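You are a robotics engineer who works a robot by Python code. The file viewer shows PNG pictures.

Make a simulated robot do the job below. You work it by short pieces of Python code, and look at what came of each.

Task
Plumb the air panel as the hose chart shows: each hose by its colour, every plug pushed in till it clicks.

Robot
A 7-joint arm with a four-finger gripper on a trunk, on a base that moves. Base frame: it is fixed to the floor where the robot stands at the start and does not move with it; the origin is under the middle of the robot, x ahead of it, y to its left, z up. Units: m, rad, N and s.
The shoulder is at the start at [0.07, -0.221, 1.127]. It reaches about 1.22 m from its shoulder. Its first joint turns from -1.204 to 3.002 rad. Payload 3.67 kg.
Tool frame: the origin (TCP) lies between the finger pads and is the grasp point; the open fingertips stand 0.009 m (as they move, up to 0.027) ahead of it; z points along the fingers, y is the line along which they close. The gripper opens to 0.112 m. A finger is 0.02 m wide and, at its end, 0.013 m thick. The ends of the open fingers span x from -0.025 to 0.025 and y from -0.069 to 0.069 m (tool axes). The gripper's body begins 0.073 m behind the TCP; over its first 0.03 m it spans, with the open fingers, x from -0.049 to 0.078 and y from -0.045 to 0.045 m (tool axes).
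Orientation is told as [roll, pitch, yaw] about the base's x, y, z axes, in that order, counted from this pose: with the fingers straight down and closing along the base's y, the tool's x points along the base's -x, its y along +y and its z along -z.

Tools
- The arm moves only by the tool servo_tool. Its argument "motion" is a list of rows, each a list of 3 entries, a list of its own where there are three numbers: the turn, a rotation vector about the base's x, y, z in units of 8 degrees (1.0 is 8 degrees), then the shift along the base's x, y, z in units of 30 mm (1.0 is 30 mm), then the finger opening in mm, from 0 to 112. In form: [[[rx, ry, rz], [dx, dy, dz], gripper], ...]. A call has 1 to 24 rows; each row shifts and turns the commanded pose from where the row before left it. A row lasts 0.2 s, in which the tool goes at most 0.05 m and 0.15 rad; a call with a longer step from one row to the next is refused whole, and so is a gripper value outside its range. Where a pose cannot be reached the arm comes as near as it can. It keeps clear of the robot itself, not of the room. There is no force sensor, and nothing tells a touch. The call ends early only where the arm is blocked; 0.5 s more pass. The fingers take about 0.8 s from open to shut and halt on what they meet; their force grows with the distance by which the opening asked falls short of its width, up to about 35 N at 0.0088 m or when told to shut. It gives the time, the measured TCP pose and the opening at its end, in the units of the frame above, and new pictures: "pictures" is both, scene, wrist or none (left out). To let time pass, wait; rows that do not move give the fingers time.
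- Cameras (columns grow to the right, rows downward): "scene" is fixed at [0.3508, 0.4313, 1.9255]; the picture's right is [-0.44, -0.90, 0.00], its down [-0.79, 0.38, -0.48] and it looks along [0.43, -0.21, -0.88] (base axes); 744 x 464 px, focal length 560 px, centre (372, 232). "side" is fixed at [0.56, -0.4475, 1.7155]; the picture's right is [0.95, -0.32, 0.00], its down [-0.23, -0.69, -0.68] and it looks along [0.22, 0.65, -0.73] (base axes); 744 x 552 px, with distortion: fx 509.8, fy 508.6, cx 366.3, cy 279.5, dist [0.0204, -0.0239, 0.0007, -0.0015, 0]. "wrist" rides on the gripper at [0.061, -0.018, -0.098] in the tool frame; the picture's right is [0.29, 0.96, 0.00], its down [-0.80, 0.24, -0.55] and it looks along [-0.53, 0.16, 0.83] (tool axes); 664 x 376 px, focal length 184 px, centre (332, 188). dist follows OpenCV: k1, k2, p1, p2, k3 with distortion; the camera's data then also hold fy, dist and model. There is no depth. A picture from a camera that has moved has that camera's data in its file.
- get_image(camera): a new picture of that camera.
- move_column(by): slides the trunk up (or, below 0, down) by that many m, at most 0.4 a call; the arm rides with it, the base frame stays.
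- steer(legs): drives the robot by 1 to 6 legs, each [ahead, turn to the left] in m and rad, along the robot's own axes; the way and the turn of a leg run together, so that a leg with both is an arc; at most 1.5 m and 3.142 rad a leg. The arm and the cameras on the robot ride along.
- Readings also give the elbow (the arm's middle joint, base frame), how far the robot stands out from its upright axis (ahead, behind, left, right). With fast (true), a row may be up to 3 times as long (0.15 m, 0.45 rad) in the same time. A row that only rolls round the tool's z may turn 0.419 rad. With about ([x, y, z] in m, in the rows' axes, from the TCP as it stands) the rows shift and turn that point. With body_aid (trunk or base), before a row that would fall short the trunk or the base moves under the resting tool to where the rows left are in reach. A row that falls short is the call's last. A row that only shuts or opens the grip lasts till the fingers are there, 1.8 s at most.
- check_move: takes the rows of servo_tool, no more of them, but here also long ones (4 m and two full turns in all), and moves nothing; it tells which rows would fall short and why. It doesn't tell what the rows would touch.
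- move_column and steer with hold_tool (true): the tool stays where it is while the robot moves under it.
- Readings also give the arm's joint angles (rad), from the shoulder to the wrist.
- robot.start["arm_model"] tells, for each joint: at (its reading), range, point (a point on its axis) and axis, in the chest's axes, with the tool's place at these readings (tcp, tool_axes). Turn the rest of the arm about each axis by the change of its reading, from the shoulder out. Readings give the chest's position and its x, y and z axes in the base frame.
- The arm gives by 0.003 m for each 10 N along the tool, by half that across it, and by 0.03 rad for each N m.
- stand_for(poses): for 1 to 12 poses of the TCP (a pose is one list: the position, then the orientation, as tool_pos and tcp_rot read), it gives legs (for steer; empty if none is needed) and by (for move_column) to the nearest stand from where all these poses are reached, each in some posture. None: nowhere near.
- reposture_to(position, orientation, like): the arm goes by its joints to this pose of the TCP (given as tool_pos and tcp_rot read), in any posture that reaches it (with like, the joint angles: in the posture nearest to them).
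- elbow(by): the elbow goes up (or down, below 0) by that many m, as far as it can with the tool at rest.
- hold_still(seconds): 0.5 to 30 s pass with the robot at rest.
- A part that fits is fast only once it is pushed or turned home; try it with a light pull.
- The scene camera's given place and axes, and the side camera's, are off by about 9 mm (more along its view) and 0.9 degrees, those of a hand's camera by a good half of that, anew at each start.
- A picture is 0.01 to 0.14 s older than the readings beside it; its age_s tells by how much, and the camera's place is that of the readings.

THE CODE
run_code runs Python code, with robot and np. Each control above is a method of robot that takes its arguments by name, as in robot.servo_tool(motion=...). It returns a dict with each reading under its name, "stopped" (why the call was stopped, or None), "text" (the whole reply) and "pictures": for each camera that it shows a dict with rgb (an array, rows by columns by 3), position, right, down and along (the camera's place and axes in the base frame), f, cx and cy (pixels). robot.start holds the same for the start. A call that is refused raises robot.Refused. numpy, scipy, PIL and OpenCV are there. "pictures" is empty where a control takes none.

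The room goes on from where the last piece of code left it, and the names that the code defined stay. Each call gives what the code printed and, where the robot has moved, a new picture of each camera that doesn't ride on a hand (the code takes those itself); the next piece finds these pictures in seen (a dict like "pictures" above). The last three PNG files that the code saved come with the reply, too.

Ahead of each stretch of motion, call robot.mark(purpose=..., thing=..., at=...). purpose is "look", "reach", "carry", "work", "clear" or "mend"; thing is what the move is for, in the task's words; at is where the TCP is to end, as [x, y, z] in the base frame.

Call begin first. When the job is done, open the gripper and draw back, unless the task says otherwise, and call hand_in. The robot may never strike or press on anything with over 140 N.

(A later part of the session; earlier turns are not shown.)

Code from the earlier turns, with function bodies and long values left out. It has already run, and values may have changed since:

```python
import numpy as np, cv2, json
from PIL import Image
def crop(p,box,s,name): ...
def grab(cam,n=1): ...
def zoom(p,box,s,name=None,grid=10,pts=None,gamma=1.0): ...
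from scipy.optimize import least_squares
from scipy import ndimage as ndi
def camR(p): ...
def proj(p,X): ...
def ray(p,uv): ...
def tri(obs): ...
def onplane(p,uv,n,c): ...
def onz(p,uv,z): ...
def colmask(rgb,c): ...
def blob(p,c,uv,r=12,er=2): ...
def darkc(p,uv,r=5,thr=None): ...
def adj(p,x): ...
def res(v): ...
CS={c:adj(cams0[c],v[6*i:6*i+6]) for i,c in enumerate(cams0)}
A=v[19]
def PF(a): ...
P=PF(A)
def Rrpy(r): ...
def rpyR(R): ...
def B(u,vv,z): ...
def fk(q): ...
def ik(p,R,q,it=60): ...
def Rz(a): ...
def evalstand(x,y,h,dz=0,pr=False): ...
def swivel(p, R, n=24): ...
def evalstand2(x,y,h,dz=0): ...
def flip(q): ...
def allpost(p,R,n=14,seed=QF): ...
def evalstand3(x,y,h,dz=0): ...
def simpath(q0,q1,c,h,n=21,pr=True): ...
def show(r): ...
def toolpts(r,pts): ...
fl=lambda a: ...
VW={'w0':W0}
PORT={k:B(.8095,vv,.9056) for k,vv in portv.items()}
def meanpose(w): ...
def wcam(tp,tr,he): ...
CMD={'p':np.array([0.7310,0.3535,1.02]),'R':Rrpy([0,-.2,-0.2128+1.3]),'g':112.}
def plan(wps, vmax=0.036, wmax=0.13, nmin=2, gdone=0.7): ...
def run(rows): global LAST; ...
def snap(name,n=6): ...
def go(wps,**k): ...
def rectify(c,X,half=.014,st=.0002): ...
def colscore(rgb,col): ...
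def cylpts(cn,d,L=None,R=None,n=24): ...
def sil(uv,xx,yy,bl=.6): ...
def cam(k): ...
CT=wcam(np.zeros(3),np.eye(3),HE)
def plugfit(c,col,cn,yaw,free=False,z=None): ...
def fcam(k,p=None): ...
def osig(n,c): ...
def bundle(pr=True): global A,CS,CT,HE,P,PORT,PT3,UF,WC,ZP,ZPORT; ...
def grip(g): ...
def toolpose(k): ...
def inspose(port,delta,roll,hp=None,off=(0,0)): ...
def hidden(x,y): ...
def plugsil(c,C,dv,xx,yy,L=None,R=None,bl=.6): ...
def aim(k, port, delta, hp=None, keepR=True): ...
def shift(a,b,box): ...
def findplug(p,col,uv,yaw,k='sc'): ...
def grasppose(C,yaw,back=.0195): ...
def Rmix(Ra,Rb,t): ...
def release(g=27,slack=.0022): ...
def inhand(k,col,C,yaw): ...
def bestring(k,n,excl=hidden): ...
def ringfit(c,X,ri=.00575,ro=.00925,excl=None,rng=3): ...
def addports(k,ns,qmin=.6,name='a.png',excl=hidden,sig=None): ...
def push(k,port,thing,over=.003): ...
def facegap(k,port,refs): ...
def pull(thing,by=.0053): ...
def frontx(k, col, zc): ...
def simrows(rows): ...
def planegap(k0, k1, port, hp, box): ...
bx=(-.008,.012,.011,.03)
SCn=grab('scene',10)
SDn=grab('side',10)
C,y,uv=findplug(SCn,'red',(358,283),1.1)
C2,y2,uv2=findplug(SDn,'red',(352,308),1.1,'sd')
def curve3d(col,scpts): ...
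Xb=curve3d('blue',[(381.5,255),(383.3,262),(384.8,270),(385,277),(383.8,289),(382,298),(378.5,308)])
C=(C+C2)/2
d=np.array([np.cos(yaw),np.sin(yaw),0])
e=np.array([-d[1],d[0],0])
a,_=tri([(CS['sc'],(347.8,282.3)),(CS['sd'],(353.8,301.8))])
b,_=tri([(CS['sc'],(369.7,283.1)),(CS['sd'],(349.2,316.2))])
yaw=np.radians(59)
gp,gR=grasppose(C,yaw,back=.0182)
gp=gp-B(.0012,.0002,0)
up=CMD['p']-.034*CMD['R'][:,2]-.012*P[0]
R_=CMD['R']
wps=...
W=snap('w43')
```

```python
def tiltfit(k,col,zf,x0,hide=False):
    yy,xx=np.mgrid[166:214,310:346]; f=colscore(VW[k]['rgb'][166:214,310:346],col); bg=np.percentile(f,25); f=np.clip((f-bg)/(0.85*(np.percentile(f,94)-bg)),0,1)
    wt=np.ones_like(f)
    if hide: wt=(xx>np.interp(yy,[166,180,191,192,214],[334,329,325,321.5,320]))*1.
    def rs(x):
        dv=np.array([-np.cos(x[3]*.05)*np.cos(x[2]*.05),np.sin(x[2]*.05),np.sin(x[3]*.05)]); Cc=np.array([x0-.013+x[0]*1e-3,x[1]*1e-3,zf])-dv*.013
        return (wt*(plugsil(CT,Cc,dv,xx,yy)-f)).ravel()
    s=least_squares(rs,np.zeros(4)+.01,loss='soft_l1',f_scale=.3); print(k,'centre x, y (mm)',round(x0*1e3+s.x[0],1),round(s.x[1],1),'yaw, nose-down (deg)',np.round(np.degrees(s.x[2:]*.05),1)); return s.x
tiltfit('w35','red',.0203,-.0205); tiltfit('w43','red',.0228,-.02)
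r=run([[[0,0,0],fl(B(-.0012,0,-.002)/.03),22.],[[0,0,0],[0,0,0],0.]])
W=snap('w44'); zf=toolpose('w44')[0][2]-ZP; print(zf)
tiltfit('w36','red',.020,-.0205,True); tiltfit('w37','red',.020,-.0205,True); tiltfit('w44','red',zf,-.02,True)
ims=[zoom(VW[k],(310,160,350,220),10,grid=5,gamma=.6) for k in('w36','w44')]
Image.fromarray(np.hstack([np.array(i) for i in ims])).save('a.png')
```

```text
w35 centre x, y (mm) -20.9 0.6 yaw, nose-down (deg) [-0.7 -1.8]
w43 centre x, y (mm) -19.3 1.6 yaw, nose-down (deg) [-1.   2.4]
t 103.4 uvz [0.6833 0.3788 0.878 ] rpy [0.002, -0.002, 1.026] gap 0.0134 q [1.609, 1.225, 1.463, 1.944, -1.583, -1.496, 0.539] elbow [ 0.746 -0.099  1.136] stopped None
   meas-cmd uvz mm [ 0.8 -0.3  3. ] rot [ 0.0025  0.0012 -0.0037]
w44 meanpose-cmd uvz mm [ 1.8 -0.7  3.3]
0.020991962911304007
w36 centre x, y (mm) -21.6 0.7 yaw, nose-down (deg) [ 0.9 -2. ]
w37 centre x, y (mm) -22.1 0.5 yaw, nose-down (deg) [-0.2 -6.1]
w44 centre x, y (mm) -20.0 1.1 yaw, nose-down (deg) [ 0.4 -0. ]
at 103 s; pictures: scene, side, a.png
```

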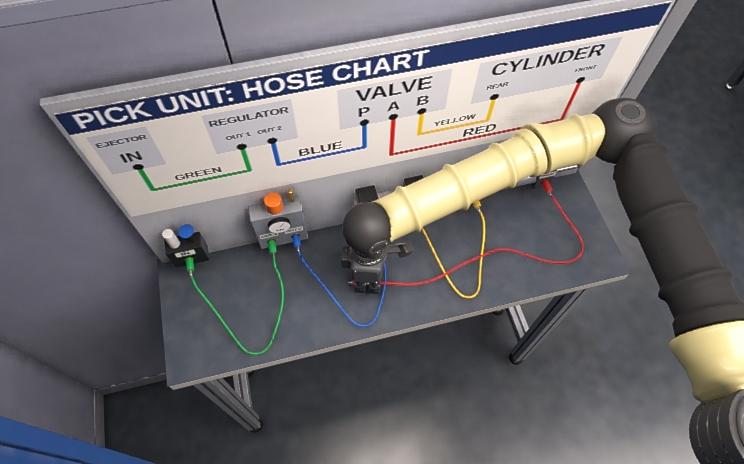

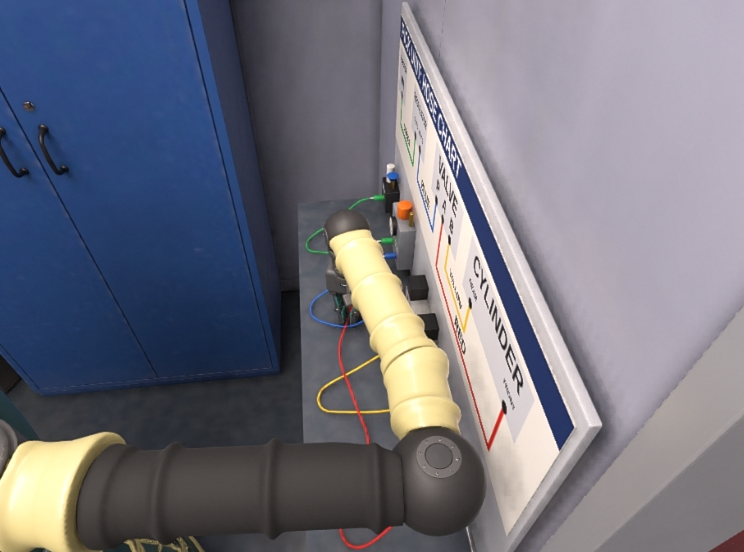

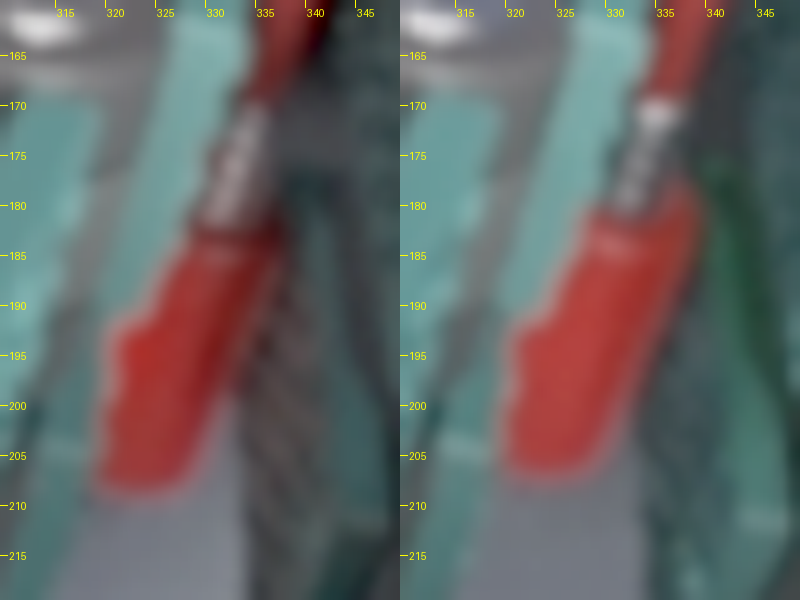

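```python
zc=zf-.0002; HP=np.array([frontx('w44','red',zc),0.0002,zc]); print(HP)
R1=Rrpy([0,-np.radians(3.3),A]); p1=PORT['A']-.022*P[0]-R1@(HP+[-.013,0,0])-B(.001,0,.0015); R_=CMD['R']
wps=[(CMD['p']+B(.002,.003,.045),Rmix(R_,R1,.05),0),(B(.70,.335,.952),Rmix(R_,R1,.5),0),(p1+B(-.018,.002,.006),Rmix(R_,R1,.93),0),(p1,R1,0)]
simrows(plan(wps,wmax=.14))
robot.mark(purpose='carry',thing='red hose plug to valve A',at=fl(p1+.022*P[0]))
r=go(wps,wmax=.14)
W=snap('w45'); zoom(W,(0,0,664,376),2.2,'a.png',grid=50,gamma=.7,pts=proj(W,np.array(list(PORT.values()))))
tp,tr=toolpose('w45')
zoom(W,(290,170,350,255),11,'b.png',grid=5,gamma=.6,pts=proj(CT,np.array([HP+[-.013,0,0]+tr.T@P[0]*.022,HP+[-.013,0,0]+tr.T@P[0]*.0085])))
addports('w45',['A'],name='c.png',sig=.25); print(frontx('w45','red',zc))
```

```text
[-0.0193  0.0002  0.0208]
elbow: lowest [ 0.7475 -0.0954  1.1407] farthest [ 0.7475 -0.0954  1.1407] end [ 0.7314 -0.1845  1.144 ] [ 1.7124  1.3946  1.4501  1.9801 -1.5979 -1.5825  1.644 ]
12 rows
t 106.3 uvz [0.7488 0.2966 0.9285] rpy [-0.001, -0.058, -0.214] gap 0.0134 q [1.702, 1.396, 1.471, 1.976, -1.599, -1.595, 1.637] elbow [ 0.732 -0.185  1.14 ] stopped None
   meas-cmd uvz mm [ 3.7 -0.2  0.8] rot [-0.001  -0.0004 -0.0008]
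w45 meanpose-cmd uvz mm [ 3.5 -0.8  1.1]
w45 A [318.5143 217.7027] [-0.   0.4  0.3] 0.94
-0.018699999999999967
at 106 s; pictures: scene, side, a.png, b.png, c.png
```

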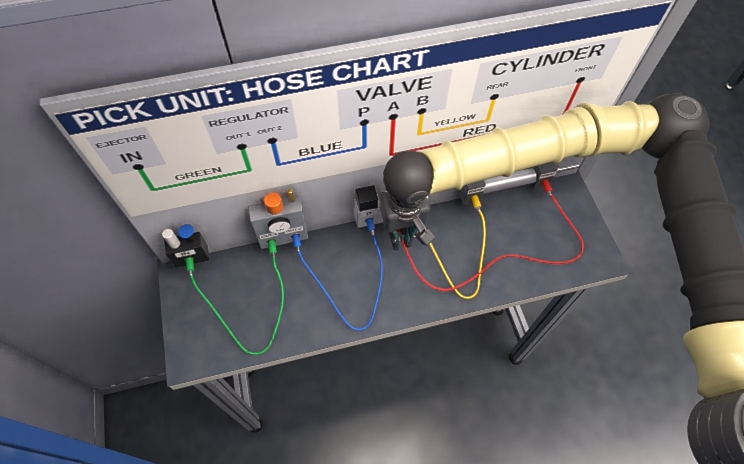

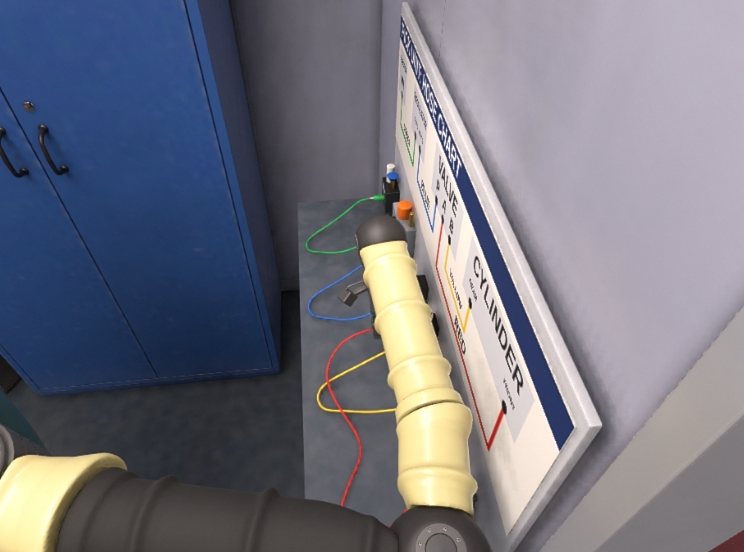

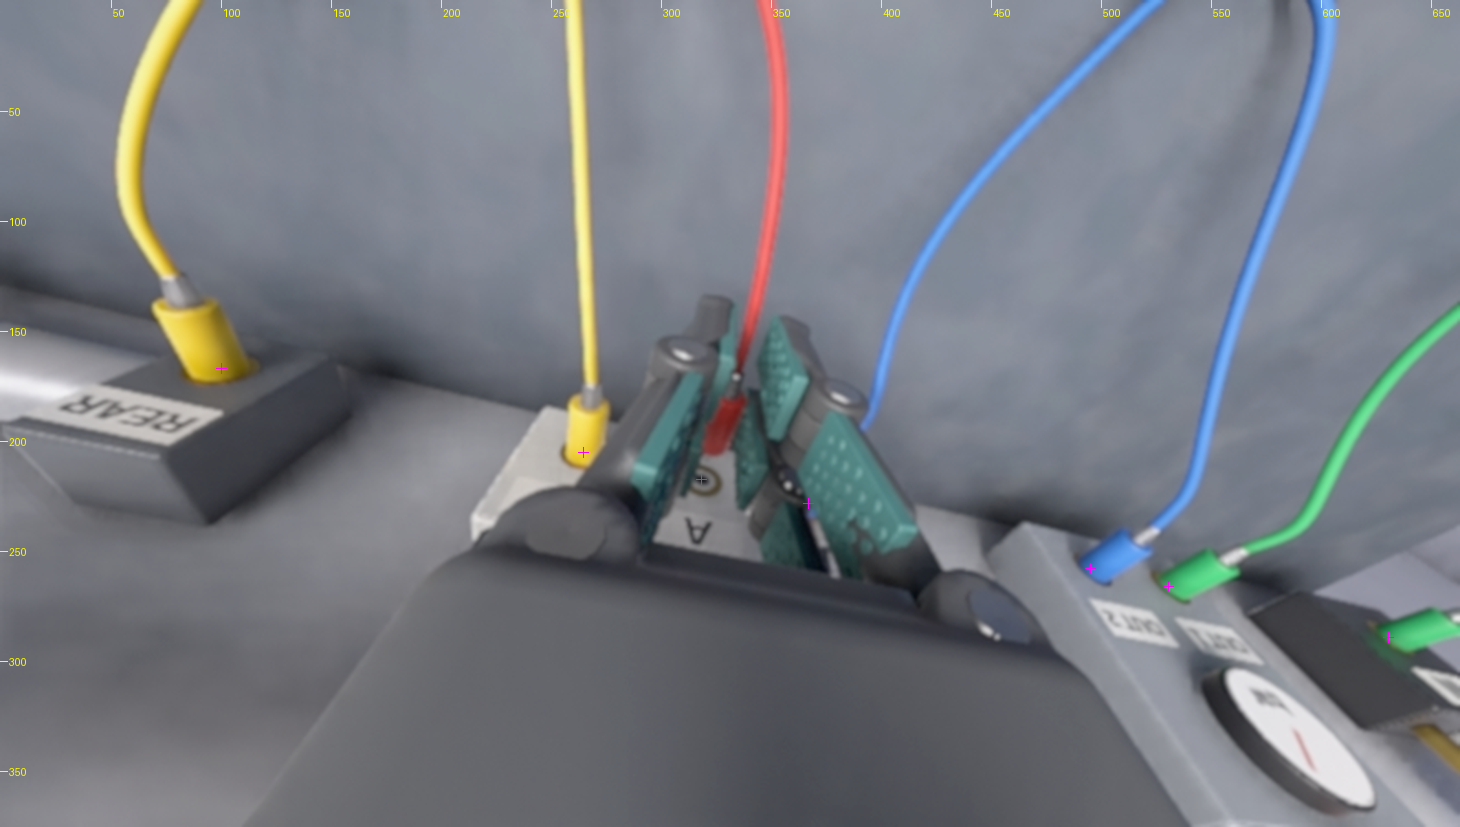

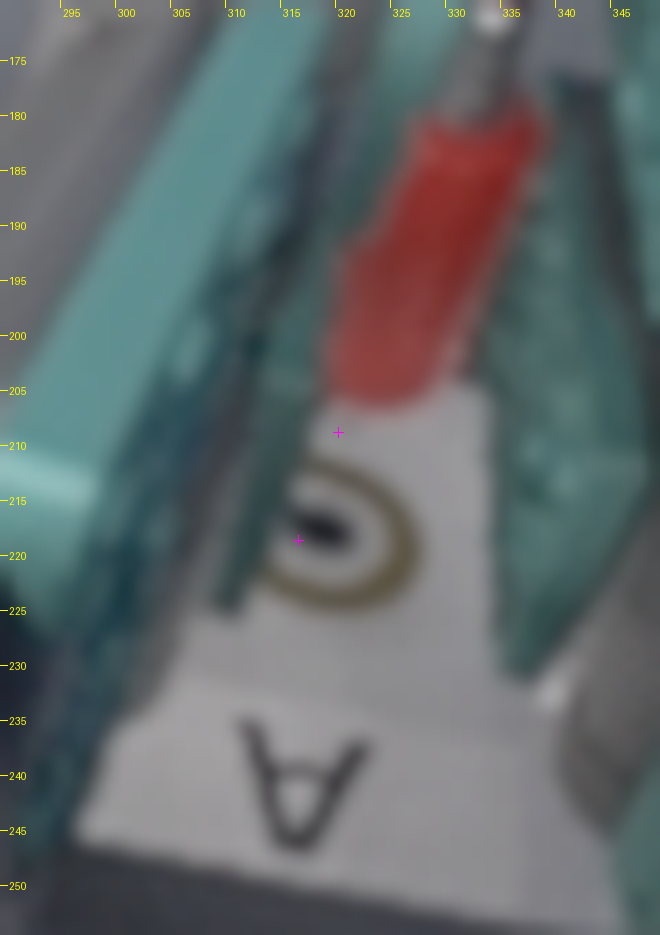

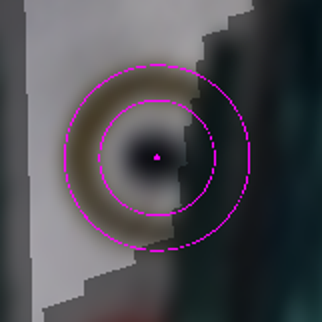

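```python
HP[0]=-.019; bundle(False)
r=push('w45','A','red hose plug into valve A',over=.004)
W=snap('w46'); facegap('w46','A',[]); planegap('w45','w46','A',HP,bx); print('plug',shift(VW['w45'],VW['w46'],(324,174,340,190)))
zoom(W,(290,170,350,255),11,'b.png',grid=5,gamma=.6,pts=proj(CT,np.array([HP+[-.013,0,0]])))
```

```text
need [8.4 1.2 0.5]
t 108.0 uvz [0.7678 0.2975 0.9295] rpy [-0.006, -0.051, -0.218] gap 0.0134 q [1.707, 1.388, 1.464, 1.923, -1.588, -1.597, 1.599] elbow [ 0.733 -0.182  1.14 ] stopped None
   meas-cmd uvz mm [-1.1 -0.5  1.3] rot [-0.006   0.0066 -0.005 ]
w46 meanpose-cmd uvz mm [-1.  -1.1  1. ]
w46 port - plug front (mm) [0.54 0.17 0.25] pose-cmd [-0.97 -1.08  0.97]
A w46 gap, side (mm) [ 0.4671 -0.2199] corr 0.891 2724
plug (array([-0.4611,  0.1248]), np.float64(0.8994848098425723))
at 108 s; pictures: scene, side, b.png
```

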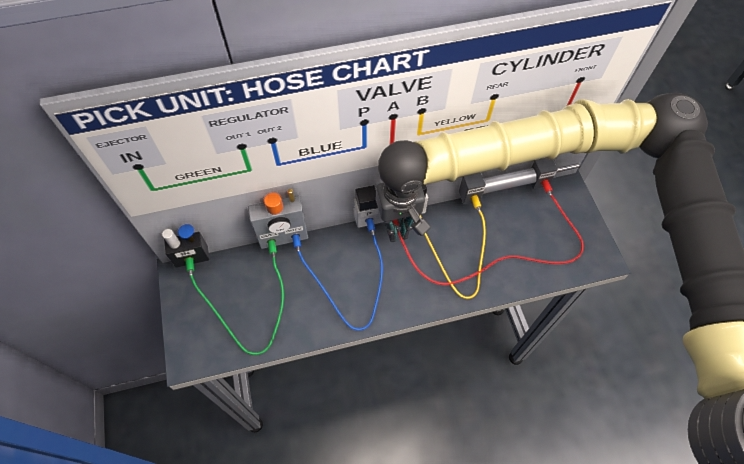

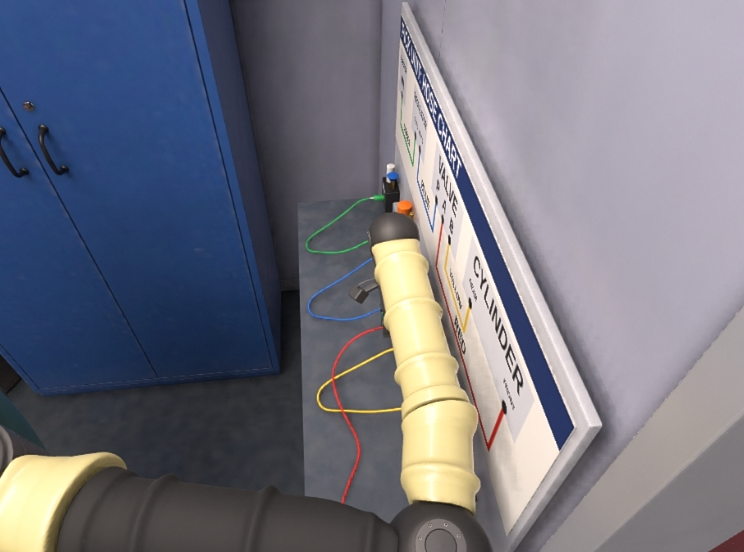

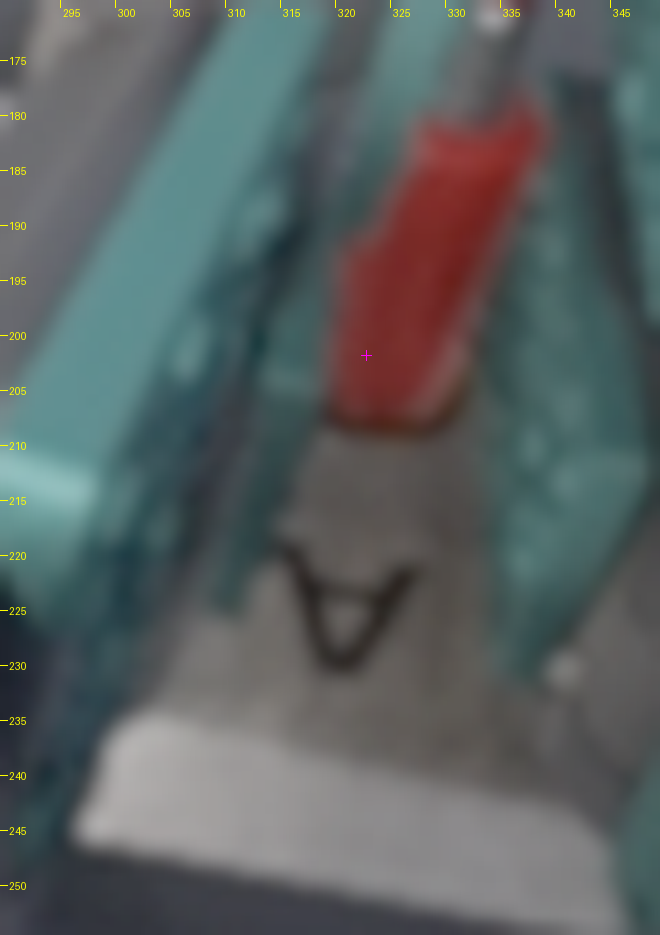

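```python
r=pull('red hose plug in A',.0064)
W=snap('w47'); facegap('w47','A',[]); planegap('w45','w47','A',HP,bx)
print('label',shift(VW['w46'],VW['w47'],(314,216,331,234)),'plug',shift(VW['w46'],VW['w47'],(324,174,340,190)))
ims=[zoom(VW[k],(305,175,345,245),9,grid=5,gamma=.55) for k in('w19','w29','w47')]
Image.fromarray(np.hstack([np.array(i) for i in ims])).save('a.png')
```

```text
t 108.6 uvz [0.7677 0.2975 0.929 ] rpy [-0.002, -0.063, -0.22] gap 0.0134 q [1.71, 1.389, 1.463, 1.934, -1.602, -1.595, 1.607] elbow [ 0.733 -0.182  1.14 ] stopped None
   meas-cmd uvz mm [ 5.2 -0.5  0.8] rot [-0.002  -0.0054 -0.0068]
w47 meanpose-cmd uvz mm [ 5.4 -1.4  0.5]
w47 port - plug front (mm) [0.35 0.48 0.37] pose-cmd [ 5.39 -1.39  0.46]
A w47 gap, side (mm) [ 0.3067 -0.2529] corr 0.88 2745
label (array([0.0058, 0.1009]), np.float64(0.9975852477058956)) plug (array([ 0.2827, -0.3917]), np.float64(0.9842071137493739))
at 109 s; pictures: scene, side, a.png
```

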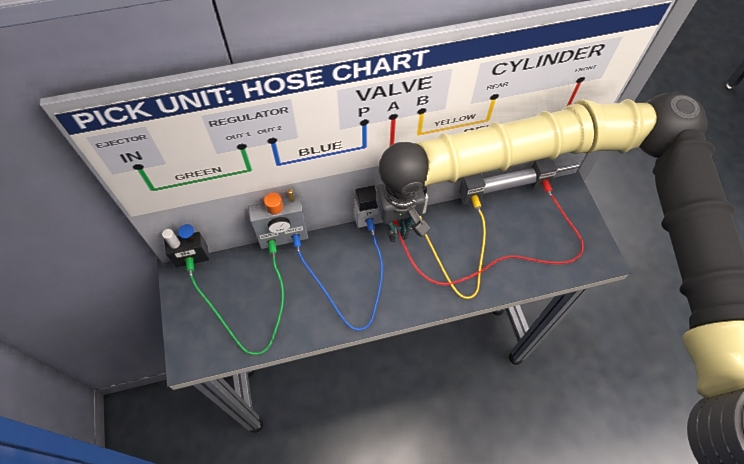

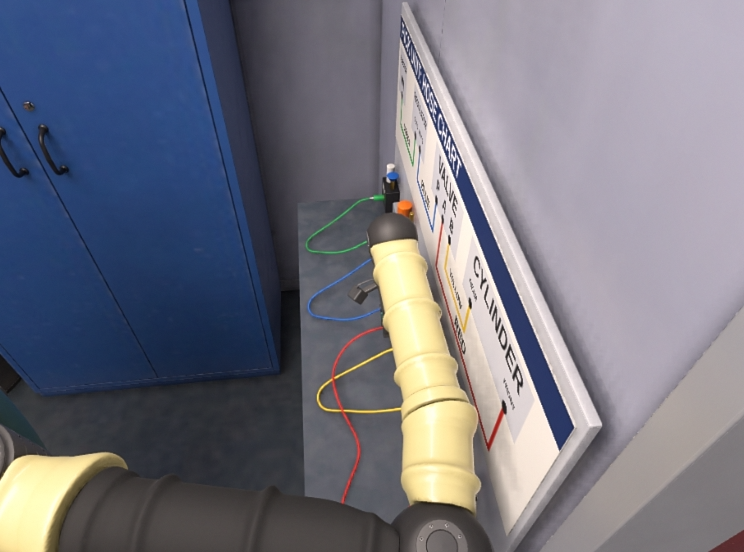

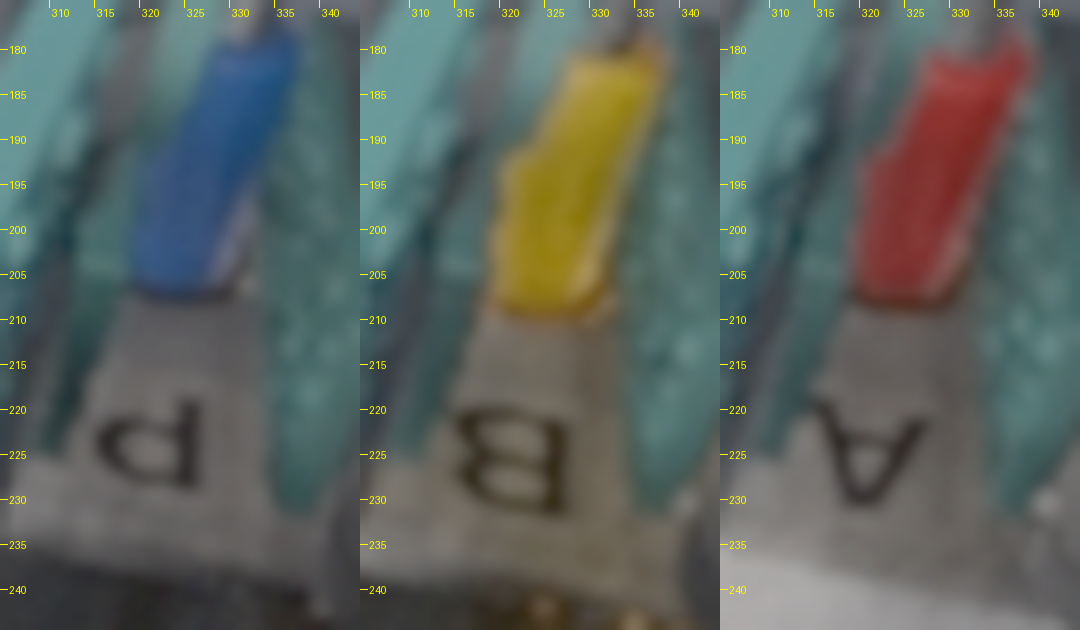

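```python
up=CMD['p']+B(-.012,0,.036); R_=CMD['R']; end=B(.62,.27,1.10)
robot.mark(purpose='clear',thing='red hose plug in A',at=fl(end))
release(slack=.003)
r=go([(up,R_,30),(B(.71,.29,1.02),R_,45),(end,Rrpy([0,-.15,A]),112)],vmax=.04)
robot.hold_still(seconds=1.0)
W=snap('w48',8); zoom(W,(0,0,664,376),2.2,'a.png',grid=0,gamma=.8)
SCn=grab('scene',8); zoom(SCn,(150,150,600,370),3.3,'b.png',grid=0,gamma=.8)
SDn=grab('side',8); zoom(SDn,(290,160,480,552),3,'c.png',grid=0,gamma=.8)
```

```text
t 109.6 uvz [0.7667 0.3004 0.9295] rpy [-0.002, -0.056, -0.217] gap 0.0271 q [1.709, 1.388, 1.463, 1.929, -1.592, -1.592, 1.604] elbow [ 0.733 -0.182  1.14 ] stopped None
   meas-cmd uvz mm [1.2 2.3 1.3] rot [-0.002   0.0016 -0.0038]
7 rows
t 111.5 uvz [0.6208 0.2679 1.1016] rpy [0.005, -0.151, -0.217] gap 0.112 q [1.937, 1.349, 1.616, 2.21, -1.405, -1.892, 1.927] elbow [ 0.729 -0.168  1.182] stopped None
   meas-cmd uvz mm [ 0.8 -2.1  1.6] rot [ 0.0049 -0.001  -0.003 ]
w48 meanpose-cmd uvz mm [ 0.5 -2.2  1.3]
at 112 s; pictures: scene, side, a.png, b.png, c.png
```

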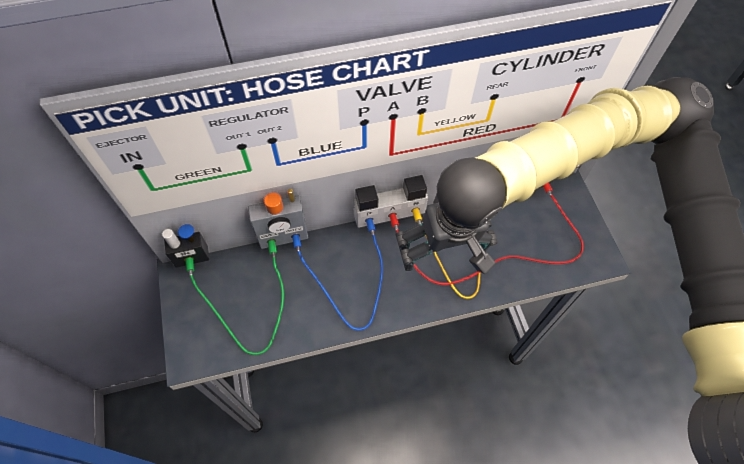

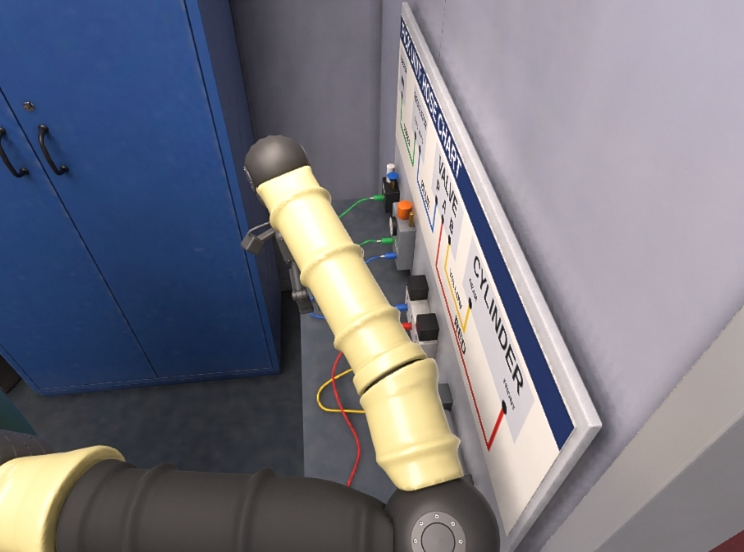

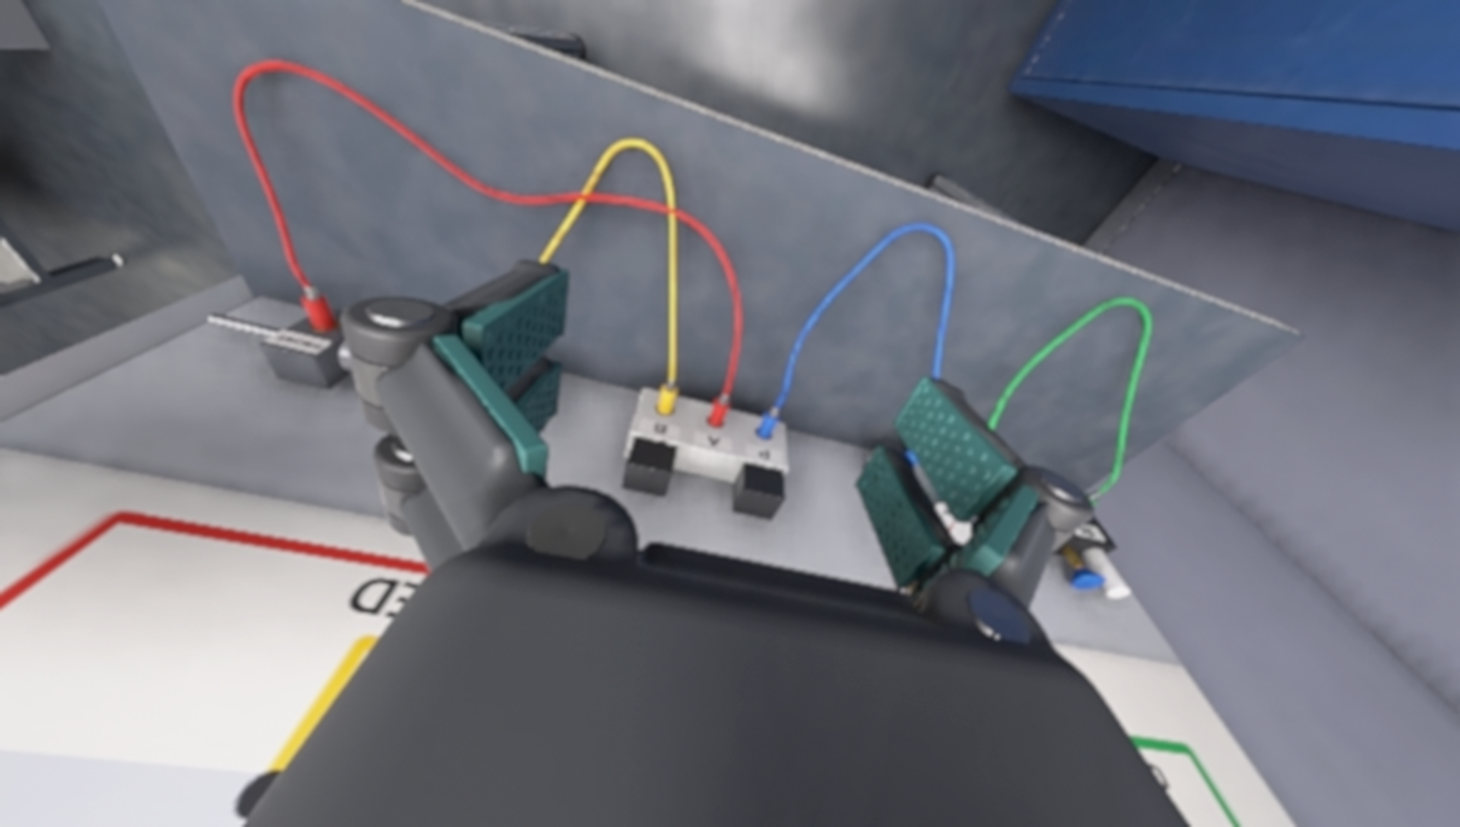

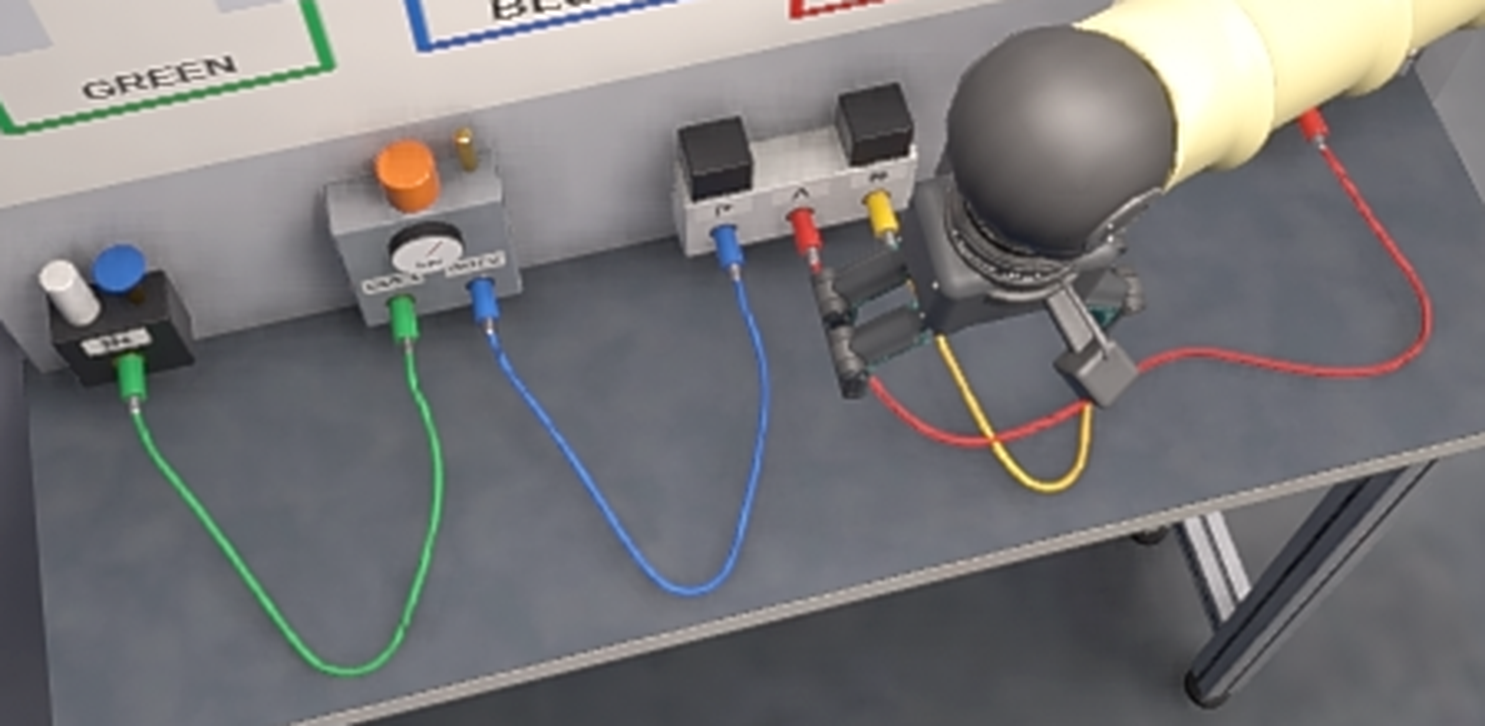

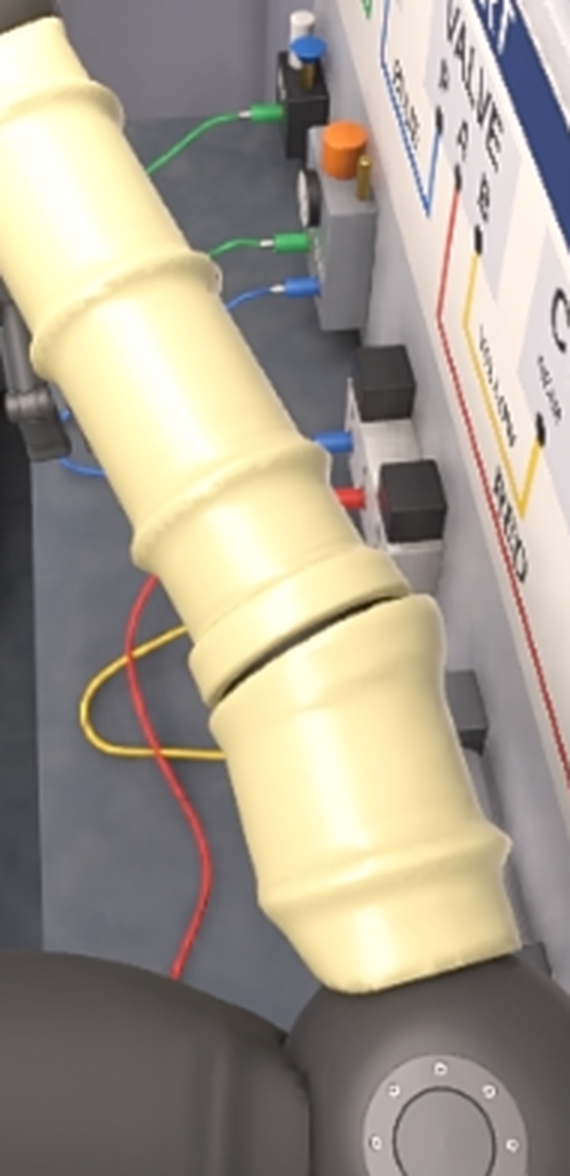

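```python
def seat(c,n,col):
    C0=PORT[n]-.013*P[0]; C_,y_,uv=plugfit(c,col,C0,A,z=ZPORT); return round(float(-(P@(C_-C0))[0]*1e3),1)
for n,col in(('IN','green'),('O1','green'),('O2','blue'),('P','blue'),('A','red'),('B','yellow')): print(n,'scene: out by',seat(fcam('sc',SCn),n,col),'mm')
for n,col in(('P','blue'),('A','red'),('B','yellow'),('FRONT','red')): print(n,'wrist: out by',seat(cam('w48'),n,col),'mm')
print('REAR wrist (just before release): out by',seat(cam('w47'),'REAR','yellow'),'mm')
```

```text
IN scene: out by -0.1 mm
O1 scene: out by 1.4 mm
O2 scene: out by 1.0 mm
P scene: out by 1.2 mm
A scene: out by 0.8 mm
B scene: out by 0.2 mm
P wrist: out by 0.2 mm
A wrist: out by -0.5 mm
B wrist: out by -0.8 mm
FRONT wrist: out by -1.7 mm
REAR wrist (just before release): out by -0.2 mm
at 112 s; pictures: none, as the robot has not moved
```

```python
for k,n,col in(('w10','O1','green'),('w12','O1','green'),('w13','O1','green'),('w20','O1','green'),('w45','O1','green'),('w27','O2','blue'),('w45','O2','blue'),('w35','P','blue'),('w43','P','blue'),('w32','P','blue')): print(k,n,'out by',seat(cam(k),n,col),'mm')
ims=[]
for k,n in(('w12','O1'),('w45','O2'),('w48','FRONT')):
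    c=cam(k); u=proj(c,PORT[n]-.013*P[0])[0].astype(int); ims.append(np.array(zoom(c,(u[0]-30,u[1]-30,u[0]+30,u[1]+30),8,grid=0,gamma=.7,pts=proj(c,cylpts(PORT[n]-.013*P[0],P[0],n=8)))))
Image.fromarray(np.hstack(ims)).save('a.png')
```

```text
w10 O1 out by -2.4 mm
w12 O1 out by -0.1 mm
w13 O1 out by 0.1 mm
w20 O1 out by -1.3 mm
w45 O1 out by -0.4 mm
w27 O2 out by -0.4 mm
w45 O2 out by -0.6 mm
w35 P out by -1.1 mm
w43 P out by -1.2 mm
w32 P out by 0.1 mm
at 112 s; pictures: a.png
```

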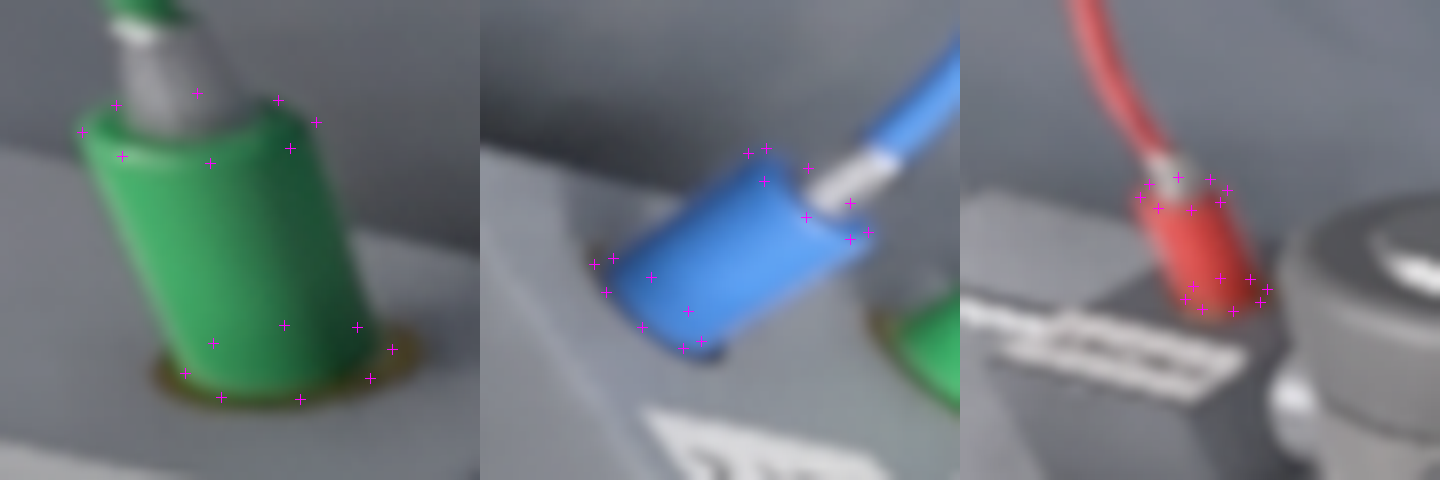

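Request:
hand_in()

```text
Handed in.
```

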